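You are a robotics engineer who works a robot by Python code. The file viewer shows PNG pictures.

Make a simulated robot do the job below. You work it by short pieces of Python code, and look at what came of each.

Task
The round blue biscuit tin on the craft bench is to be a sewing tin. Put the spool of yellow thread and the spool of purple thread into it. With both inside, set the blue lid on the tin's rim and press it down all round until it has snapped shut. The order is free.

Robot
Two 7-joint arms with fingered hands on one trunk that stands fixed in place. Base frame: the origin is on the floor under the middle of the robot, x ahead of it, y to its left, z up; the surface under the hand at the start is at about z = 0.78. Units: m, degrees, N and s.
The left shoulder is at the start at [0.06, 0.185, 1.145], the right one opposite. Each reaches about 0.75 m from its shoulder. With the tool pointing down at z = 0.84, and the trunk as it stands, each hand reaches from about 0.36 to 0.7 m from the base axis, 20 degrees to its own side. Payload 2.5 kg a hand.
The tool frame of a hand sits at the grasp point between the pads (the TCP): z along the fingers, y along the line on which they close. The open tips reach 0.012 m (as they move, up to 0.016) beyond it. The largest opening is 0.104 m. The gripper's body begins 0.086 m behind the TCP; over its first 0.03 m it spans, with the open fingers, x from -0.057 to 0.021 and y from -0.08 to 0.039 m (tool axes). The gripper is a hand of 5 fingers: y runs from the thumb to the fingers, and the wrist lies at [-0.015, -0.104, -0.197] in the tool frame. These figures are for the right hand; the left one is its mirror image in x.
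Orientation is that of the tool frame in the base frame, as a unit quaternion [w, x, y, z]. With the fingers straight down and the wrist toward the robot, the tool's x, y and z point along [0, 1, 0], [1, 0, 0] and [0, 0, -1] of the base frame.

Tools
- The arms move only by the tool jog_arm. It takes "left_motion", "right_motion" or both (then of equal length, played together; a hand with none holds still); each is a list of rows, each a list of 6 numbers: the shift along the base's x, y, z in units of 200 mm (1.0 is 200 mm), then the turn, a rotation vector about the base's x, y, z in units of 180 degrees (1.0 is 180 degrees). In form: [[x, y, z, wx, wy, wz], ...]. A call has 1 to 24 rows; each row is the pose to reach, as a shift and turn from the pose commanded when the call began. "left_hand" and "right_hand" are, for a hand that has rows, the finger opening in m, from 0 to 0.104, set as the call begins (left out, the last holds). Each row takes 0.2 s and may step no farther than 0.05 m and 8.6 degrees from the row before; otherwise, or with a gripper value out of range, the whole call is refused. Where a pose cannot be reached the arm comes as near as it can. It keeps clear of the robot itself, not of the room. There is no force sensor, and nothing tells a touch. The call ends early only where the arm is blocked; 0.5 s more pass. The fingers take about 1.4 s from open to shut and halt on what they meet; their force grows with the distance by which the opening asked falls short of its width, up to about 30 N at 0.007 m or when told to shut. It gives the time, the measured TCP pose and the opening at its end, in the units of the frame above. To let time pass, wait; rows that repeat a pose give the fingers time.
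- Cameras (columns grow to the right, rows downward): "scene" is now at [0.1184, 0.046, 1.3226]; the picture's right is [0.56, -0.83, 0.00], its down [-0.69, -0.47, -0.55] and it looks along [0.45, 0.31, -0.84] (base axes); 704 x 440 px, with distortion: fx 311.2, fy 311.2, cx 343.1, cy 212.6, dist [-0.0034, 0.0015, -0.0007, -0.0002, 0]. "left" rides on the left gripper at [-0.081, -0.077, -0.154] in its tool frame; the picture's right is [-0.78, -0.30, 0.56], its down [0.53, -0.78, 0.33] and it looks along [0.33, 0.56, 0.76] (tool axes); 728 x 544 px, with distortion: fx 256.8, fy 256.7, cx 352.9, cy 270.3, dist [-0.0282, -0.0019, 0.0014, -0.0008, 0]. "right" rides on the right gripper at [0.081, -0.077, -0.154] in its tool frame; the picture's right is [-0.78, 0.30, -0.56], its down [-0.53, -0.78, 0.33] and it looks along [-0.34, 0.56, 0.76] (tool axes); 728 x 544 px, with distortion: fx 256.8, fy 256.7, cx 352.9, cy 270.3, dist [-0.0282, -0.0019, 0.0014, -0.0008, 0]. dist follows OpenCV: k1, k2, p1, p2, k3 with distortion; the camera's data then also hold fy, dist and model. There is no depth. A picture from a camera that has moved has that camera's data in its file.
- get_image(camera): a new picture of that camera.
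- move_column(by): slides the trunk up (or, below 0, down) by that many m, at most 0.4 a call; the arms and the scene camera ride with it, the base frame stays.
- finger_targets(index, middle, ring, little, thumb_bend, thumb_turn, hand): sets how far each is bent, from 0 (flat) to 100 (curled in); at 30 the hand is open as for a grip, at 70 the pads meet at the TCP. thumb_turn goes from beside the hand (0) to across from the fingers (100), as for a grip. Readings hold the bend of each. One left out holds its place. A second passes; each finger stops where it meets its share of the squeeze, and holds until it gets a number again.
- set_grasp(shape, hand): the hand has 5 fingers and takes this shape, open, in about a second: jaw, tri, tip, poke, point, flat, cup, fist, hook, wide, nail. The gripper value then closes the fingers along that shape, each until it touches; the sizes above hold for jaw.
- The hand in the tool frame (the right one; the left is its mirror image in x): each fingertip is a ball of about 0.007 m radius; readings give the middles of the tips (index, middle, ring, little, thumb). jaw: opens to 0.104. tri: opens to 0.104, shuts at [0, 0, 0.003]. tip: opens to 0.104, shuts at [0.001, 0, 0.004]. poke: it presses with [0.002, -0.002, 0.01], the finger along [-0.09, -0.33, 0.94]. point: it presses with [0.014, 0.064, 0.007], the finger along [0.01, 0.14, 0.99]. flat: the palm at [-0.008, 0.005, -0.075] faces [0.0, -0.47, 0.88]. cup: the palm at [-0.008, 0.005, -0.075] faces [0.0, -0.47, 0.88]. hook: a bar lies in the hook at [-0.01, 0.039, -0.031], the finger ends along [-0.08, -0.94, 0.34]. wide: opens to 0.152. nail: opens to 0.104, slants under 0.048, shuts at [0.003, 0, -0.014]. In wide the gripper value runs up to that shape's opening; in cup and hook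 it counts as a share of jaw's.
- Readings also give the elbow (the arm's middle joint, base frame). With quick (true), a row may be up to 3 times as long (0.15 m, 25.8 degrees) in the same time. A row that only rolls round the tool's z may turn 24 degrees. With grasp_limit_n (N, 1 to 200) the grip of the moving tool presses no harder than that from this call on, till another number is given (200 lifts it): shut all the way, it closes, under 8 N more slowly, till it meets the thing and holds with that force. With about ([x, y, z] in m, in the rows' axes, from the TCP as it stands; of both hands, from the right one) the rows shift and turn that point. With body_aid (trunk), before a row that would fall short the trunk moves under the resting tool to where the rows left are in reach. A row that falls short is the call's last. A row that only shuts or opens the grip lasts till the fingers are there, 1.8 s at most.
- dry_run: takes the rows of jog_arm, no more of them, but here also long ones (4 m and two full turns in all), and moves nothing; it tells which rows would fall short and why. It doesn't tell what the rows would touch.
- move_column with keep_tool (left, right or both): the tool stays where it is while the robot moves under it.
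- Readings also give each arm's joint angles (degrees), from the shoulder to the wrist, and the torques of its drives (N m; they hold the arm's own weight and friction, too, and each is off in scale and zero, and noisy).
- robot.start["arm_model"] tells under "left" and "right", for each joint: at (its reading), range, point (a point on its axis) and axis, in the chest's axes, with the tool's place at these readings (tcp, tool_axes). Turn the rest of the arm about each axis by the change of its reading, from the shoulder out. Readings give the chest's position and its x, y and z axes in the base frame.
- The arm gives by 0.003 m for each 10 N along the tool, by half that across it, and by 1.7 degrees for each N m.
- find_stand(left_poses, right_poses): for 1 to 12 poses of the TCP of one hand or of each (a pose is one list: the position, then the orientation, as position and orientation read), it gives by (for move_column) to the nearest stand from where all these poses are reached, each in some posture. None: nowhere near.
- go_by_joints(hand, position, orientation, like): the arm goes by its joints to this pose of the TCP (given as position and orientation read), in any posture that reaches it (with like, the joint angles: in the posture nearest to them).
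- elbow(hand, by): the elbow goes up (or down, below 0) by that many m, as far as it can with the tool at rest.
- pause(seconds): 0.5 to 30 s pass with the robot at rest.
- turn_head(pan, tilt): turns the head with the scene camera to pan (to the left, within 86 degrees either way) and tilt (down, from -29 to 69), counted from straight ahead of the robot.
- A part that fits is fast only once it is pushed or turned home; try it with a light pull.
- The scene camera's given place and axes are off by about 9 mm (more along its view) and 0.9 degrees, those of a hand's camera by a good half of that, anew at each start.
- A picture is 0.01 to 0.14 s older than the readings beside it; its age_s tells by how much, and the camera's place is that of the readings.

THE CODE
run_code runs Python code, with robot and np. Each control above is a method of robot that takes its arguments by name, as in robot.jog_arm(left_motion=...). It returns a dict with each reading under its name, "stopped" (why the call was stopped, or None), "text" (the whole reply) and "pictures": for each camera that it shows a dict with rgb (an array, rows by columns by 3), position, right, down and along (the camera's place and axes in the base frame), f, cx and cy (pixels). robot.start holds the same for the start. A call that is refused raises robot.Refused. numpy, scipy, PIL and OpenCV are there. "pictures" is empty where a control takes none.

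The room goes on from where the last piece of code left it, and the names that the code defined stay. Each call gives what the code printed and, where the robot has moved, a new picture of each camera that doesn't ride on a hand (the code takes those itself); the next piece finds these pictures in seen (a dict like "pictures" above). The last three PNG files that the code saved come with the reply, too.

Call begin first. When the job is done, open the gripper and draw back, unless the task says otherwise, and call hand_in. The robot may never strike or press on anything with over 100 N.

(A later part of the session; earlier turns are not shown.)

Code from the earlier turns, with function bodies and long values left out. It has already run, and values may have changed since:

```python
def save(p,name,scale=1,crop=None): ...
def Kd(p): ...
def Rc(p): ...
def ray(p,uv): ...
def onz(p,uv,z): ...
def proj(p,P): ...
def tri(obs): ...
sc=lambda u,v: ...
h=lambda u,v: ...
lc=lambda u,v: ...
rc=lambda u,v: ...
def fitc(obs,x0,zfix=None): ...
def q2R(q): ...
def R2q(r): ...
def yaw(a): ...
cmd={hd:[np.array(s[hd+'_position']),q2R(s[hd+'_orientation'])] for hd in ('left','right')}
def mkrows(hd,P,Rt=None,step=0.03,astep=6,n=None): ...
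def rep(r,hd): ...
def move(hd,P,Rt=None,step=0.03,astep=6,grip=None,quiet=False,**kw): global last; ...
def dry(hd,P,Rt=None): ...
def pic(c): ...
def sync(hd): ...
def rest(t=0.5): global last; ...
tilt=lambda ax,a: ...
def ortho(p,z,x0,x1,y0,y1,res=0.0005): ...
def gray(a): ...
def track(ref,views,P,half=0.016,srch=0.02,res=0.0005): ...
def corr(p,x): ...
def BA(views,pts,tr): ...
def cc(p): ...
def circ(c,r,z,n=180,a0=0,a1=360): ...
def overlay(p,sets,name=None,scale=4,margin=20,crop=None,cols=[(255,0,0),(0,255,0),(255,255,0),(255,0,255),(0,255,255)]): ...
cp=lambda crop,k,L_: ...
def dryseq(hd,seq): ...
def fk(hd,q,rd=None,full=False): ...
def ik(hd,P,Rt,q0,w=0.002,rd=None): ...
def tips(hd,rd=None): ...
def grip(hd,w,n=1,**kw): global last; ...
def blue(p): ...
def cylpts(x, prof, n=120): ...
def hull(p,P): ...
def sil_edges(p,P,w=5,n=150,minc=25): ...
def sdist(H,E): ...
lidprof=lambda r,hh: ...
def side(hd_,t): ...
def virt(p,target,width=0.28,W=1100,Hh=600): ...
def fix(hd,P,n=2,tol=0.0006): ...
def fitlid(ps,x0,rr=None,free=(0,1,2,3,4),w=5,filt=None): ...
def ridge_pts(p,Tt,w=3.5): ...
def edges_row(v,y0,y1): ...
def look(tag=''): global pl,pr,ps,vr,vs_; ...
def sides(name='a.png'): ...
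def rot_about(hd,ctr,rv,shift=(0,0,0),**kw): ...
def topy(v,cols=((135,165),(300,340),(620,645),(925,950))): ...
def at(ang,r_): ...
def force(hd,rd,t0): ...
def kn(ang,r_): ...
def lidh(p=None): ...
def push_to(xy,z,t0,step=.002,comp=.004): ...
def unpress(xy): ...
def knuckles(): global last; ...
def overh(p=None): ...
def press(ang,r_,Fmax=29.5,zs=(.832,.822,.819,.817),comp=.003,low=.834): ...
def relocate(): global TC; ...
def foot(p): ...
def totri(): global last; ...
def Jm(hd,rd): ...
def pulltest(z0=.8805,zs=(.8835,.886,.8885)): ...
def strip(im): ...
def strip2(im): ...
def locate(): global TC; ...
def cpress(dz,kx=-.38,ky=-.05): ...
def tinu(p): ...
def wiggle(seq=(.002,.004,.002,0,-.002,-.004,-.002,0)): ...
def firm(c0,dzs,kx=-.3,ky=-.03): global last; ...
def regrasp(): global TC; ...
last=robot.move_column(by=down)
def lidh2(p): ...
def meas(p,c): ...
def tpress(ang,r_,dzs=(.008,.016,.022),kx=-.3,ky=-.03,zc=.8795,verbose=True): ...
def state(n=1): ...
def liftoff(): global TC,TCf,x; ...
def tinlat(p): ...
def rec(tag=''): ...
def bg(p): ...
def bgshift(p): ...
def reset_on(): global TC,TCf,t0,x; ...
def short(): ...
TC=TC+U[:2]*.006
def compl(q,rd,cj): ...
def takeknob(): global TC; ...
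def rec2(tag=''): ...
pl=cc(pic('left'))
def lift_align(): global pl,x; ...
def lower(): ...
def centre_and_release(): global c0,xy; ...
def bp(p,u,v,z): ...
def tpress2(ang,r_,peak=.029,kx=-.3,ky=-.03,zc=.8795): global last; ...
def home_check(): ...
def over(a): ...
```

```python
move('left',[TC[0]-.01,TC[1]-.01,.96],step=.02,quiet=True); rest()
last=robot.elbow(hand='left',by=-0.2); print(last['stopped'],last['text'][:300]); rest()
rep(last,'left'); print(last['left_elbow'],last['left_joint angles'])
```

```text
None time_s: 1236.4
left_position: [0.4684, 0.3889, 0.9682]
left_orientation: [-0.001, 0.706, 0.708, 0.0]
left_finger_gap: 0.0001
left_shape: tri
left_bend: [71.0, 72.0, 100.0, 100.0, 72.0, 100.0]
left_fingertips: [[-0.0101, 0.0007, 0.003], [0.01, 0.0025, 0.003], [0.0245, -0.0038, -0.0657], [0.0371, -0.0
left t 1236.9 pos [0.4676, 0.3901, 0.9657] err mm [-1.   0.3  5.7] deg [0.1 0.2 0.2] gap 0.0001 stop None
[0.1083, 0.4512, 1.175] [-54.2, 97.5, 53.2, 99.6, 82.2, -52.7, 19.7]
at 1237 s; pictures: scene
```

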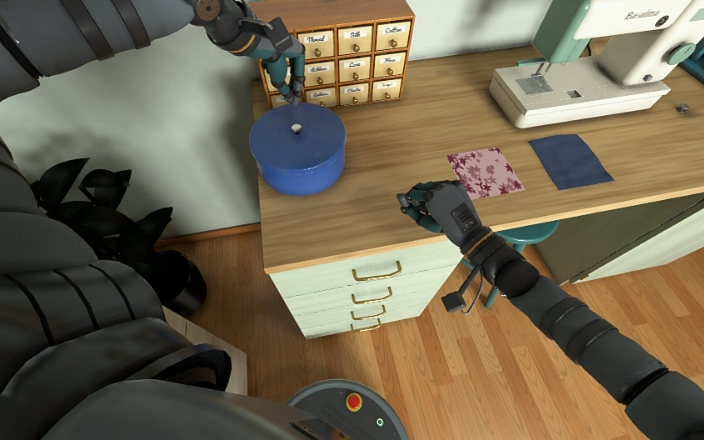

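```python
last=robot.elbow(hand='left',by=-0.12); rest(); rep(last,'left'); print(last['left_elbow'],last['left_joint angles'])
cmd['left'][0]=np.array(last['left_position'])+[.0005,-.0005,.002]
def tpress3(ang,r_,Ft=28,kx=-.3,ky=-.03,zc=.8795):
    xy=TC+[.0008,0]+r_*np.array([np.cos(np.radians(ang)),np.sin(np.radians(ang))])-[.001,0]
    move('left',[*xy,.902],step=.02,quiet=True); move('left',[*xy,.886],step=.006,quiet=True); rest(); t0=np.array(last['left_joint torques']); off=last['left_position'][2]-.886
    zc=zc-(off+.002)
    P=lambda dz: np.array([xy[0]+kx*dz,xy[1]+ky*dz,zc-dz])
    try:
        for dz in (.008,.017,.0205):
            move('left',P(dz),step=.006,quiet=True); rest(); F=force('left',last,t0)
            if last['left_position'][2]<.8745: print('low',last['left_position']); raise RuntimeError
            if F[2]>Ft: break
        p=cc(pic('right')); pos=np.round((np.array(last['left_position'])-[*xy,.8795])*1000,1)
        print(f'{ang} off {off*1000:.1f} dz {dz} pos {pos} F {F} h {meas(p,TC)[1]} oh {overh(p)}'); rest(0.5)
        move('left',P(.006),step=.012,quiet=True)
    except RuntimeError: pass
    move('left',[*xy,.886],yaw(0),step=.005,quiet=True); move('left',[*xy,.902],step=.012,quiet=True)
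over(-15)
for a,r_ in ((-15,.084),(15,.081)): tpress3(a,r_)
home_check(); rep(last,'left'); print(last['left_elbow']); look()
```

```text
left t 1238.2 pos [0.4676, 0.3903, 0.9658] err mm [-1.   0.5  5.8] deg [0.1 0.2 0.2] gap 0.0001 stop None
[0.1086, 0.4522, 1.1688] [-54.6, 97.5, 54.5, 99.5, 82.4, -53.7, 19.5]
-15 off -1.2 dz 0.0205 pos [-0.5 -2.8 -2.9] F [-0.7  2.4 27.5] h [110.27 109.62 110.11 108.82] oh 11.5
15 off -1.3 dz 0.0205 pos [ 1.2 -1.5 -2.3] F [ 2.6  2.9 25.1] h [110.19 109.55 108.98 110.22] oh 11.3
lid [0.4799 0.4006 0.8497] tilt deg [0. 0.] [115] [0.1974 0.773 ]
lid [0.4799 0.4006 0.8497] tilt deg [0. 0.] [115] [0.1959 0.734 ]
TC [0.4799 0.4009] moved [ 0.0139 -0.0134]
height [110.12 109.46 110.13 110.3 ] mean 110.00 overhang 12.4 foot [681.4 713.1 683.5]
left t 1261.5 pos [0.4784, 0.3966, 0.9285] err mm [-0.2 -3.2 -1.5] deg [ 0.   0.2 -0.1] gap 0.0001 stop None
[0.1641, 0.3928, 1.2826]
at 1261 s; pictures: scene, b.png, c.png
```

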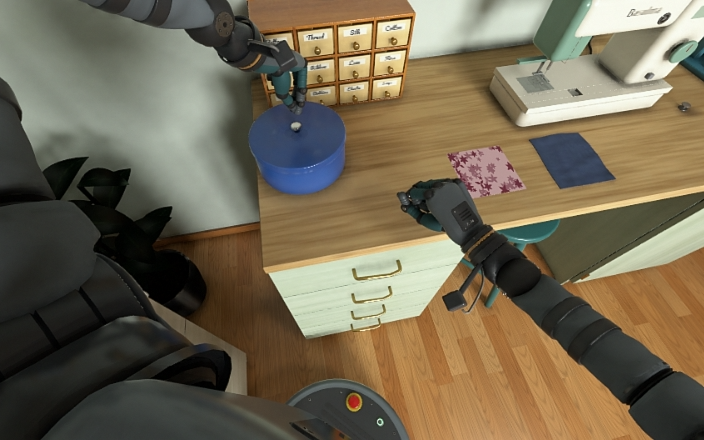

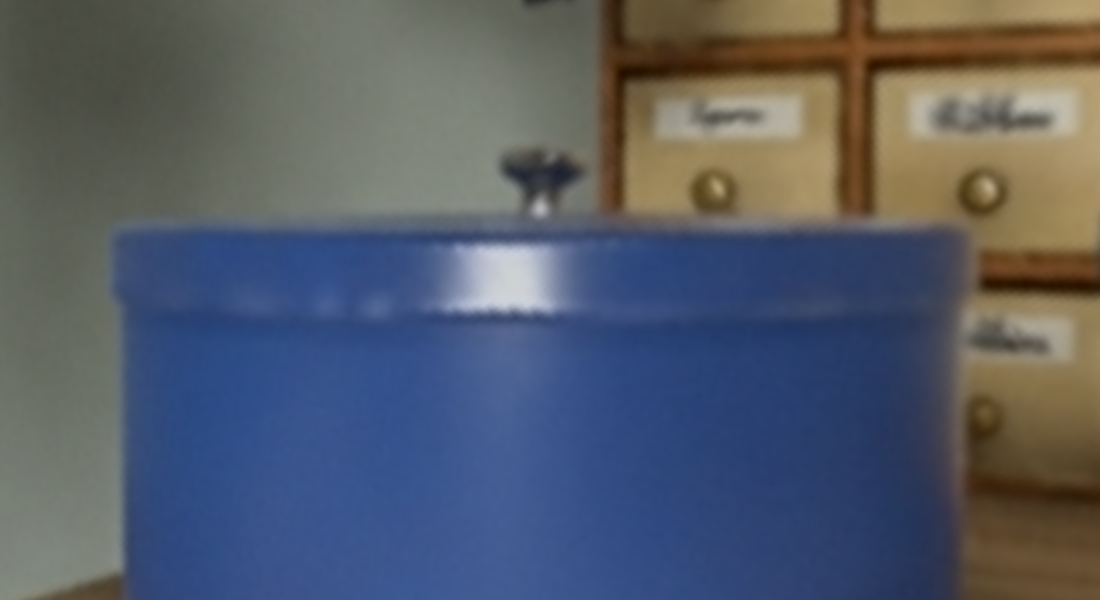

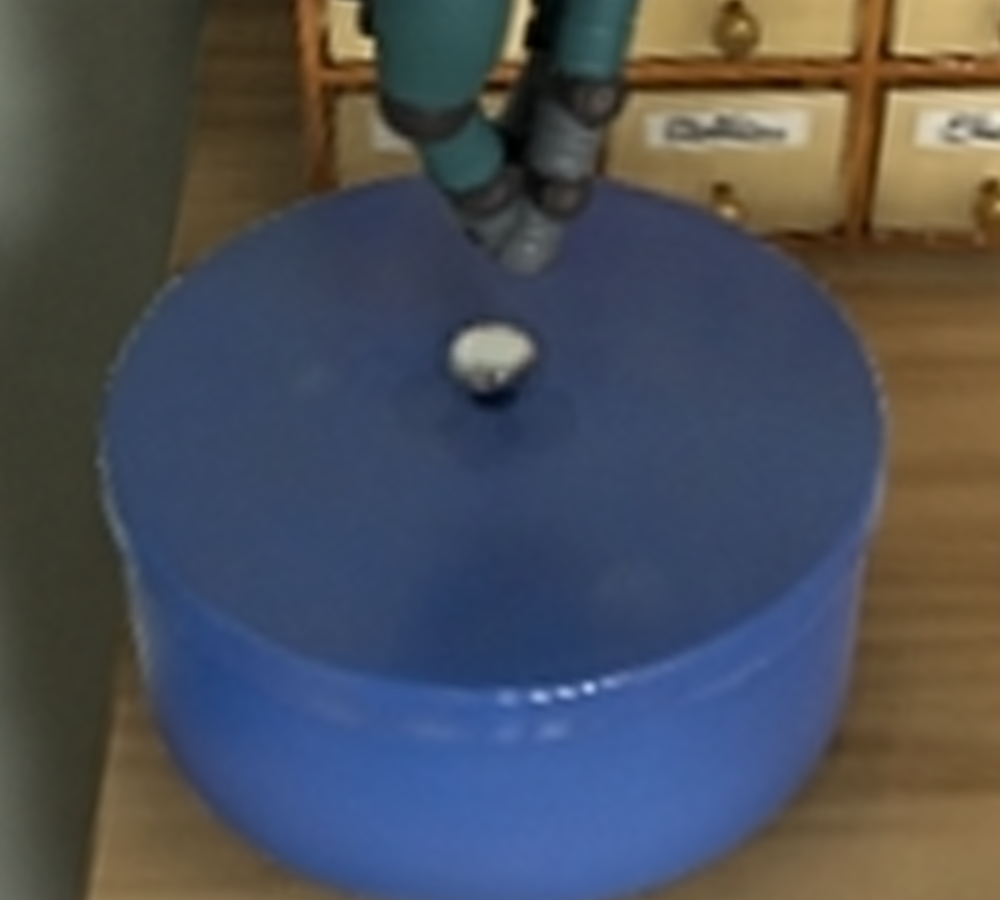

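```python
move('left',[TC[0]-.01,TC[1]-.005,.98],step=.02,quiet=True)
grip('left',0.08); rest(1.0)
move('left',[.38,.37,1.02],step=.025); rest(3.0); print(last['left_elbow'])
print(state()); look(); save(pl,'a.png')
```

```text
left t 1263.7 pos [0.4691, 0.394, 0.9807] err mm [-0.8 -1.9  0.7] deg [0.  0.2 0. ] gap 0.0793 stop None
left t 1266.3 pos [0.3782, 0.3688, 1.0197] err mm [-1.8 -1.2 -0.3] deg [0.  0.2 0. ] gap 0.0793 stop None
[0.0429, 0.3773, 1.3371]
height [110.25 109.71 110.19 110.32] mean 110.12 overhang 12.8 foot [681.7 713.5 684. ]
at 1269 s; pictures: scene, b.png, c.png, a.png
```

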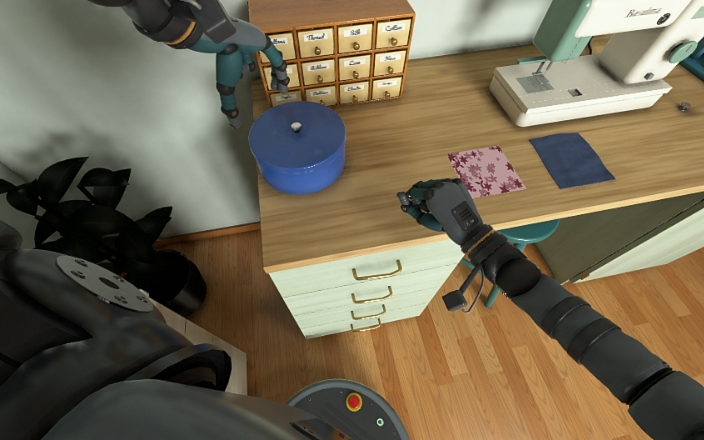

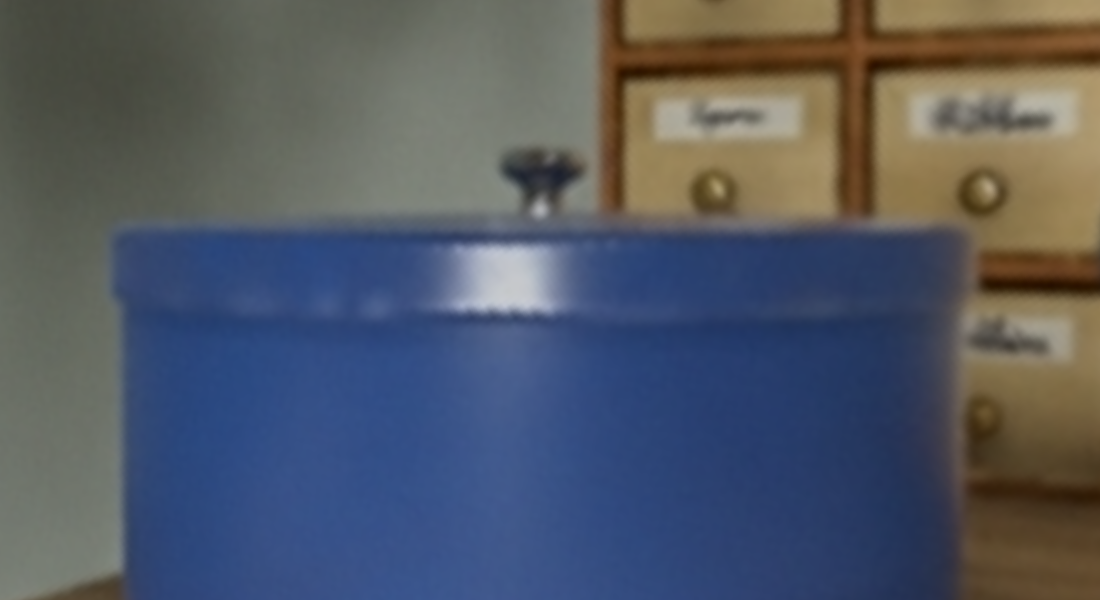

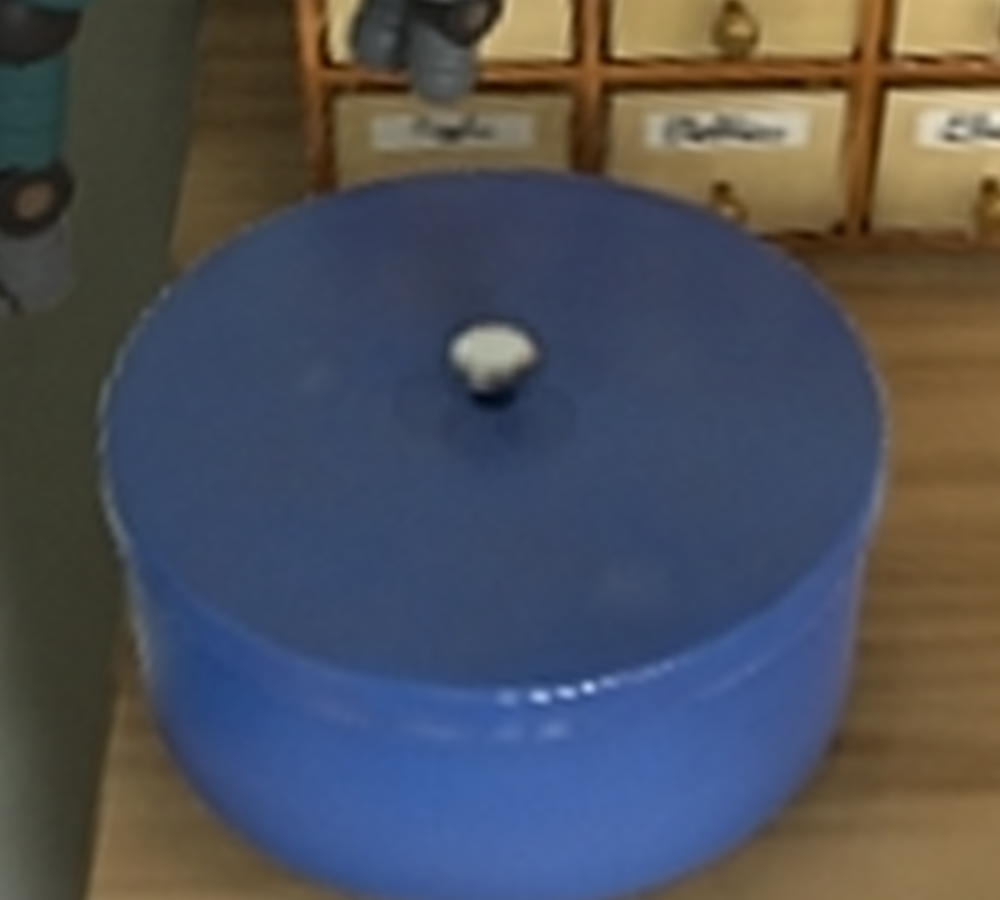

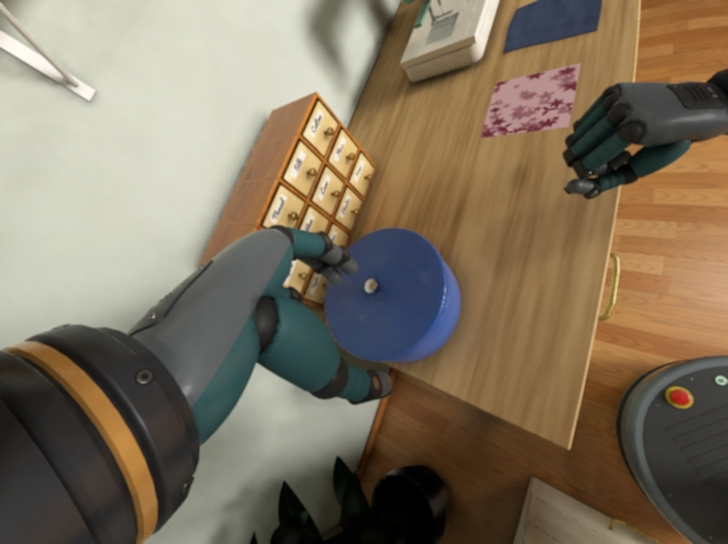

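```python
move('right',[.46,.11,.90],step=.02,quiet=True)
move('right',[.43,.02,.96],step=.025)
last=robot.set_grasp(shape='jaw',hand='right'); rest(1.0)
rep(last,'right'); look(); save(pl,'a.png')
```

```text
right t 1272.2 pos [0.4285, 0.022, 0.9601] err mm [-1.5  2.   0.1] deg [-0.1  0.1 -0.1] gap 0.0 stop None
right t 1274.4 pos [0.4284, 0.0217, 0.9601] err mm [-1.6  1.7  0.1] deg [-0.1  0.1 -0.1] gap 0.0965 stop None
at 1276 s; pictures: scene, b.png, c.png, a.png
```

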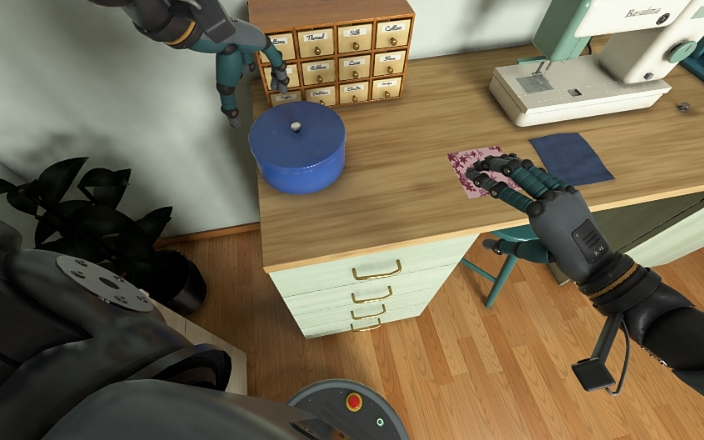

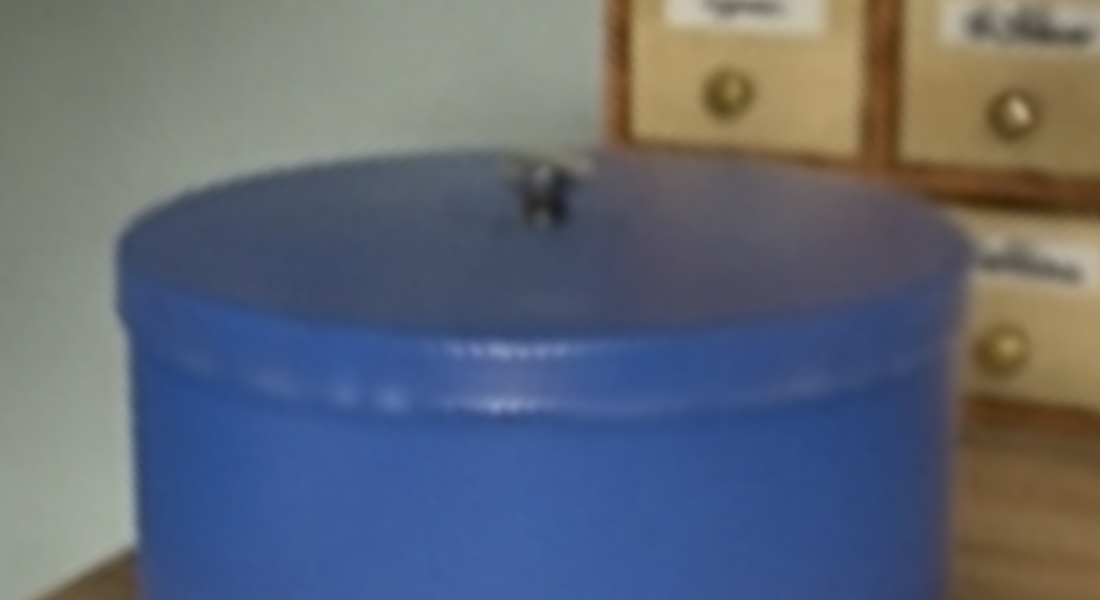

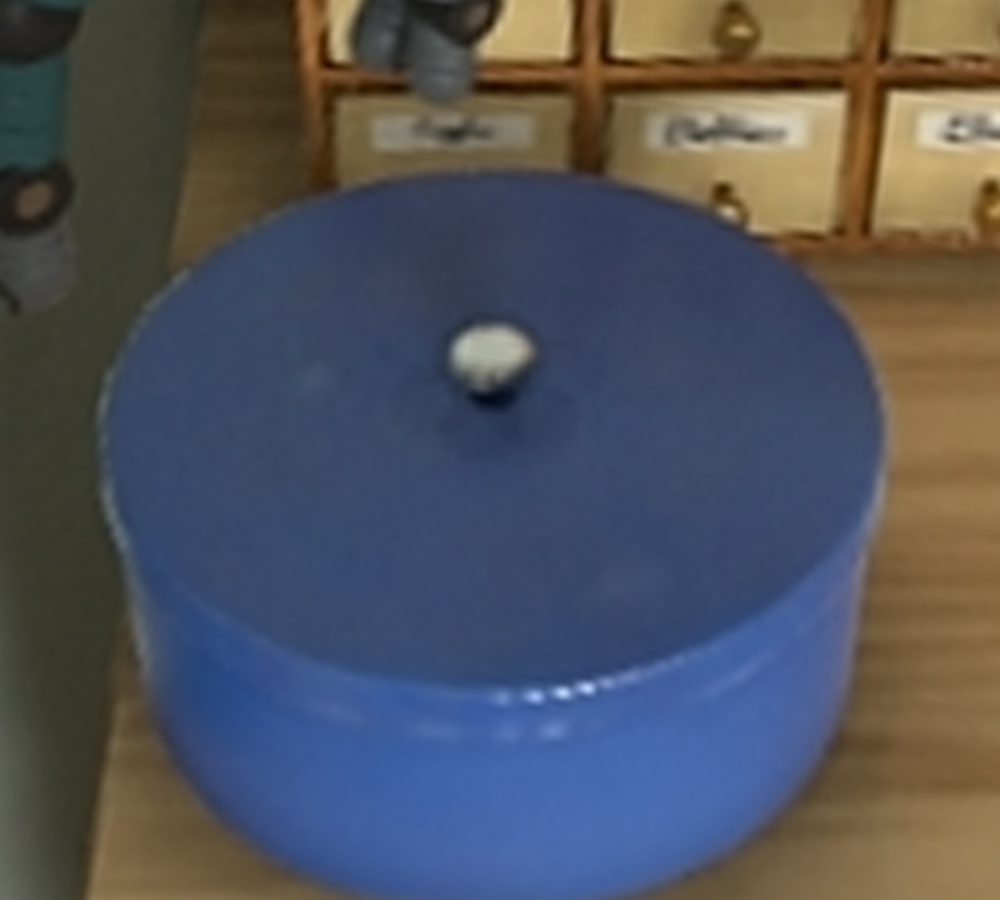

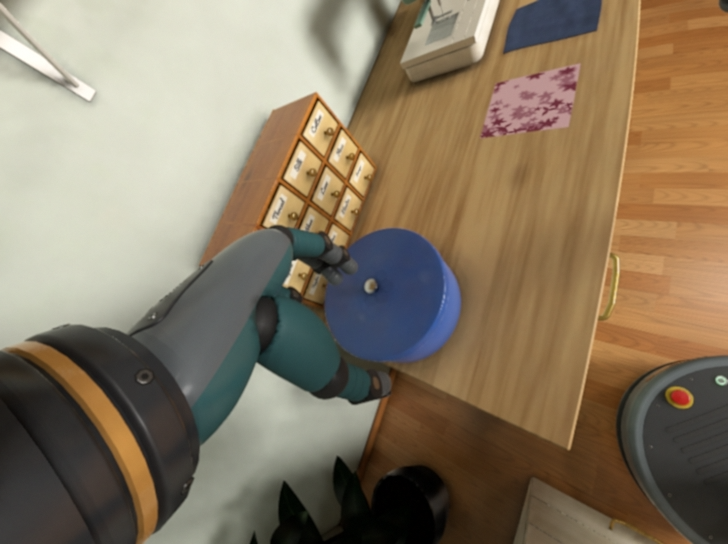

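Request:
hand_in()

```text
Handed in.
```

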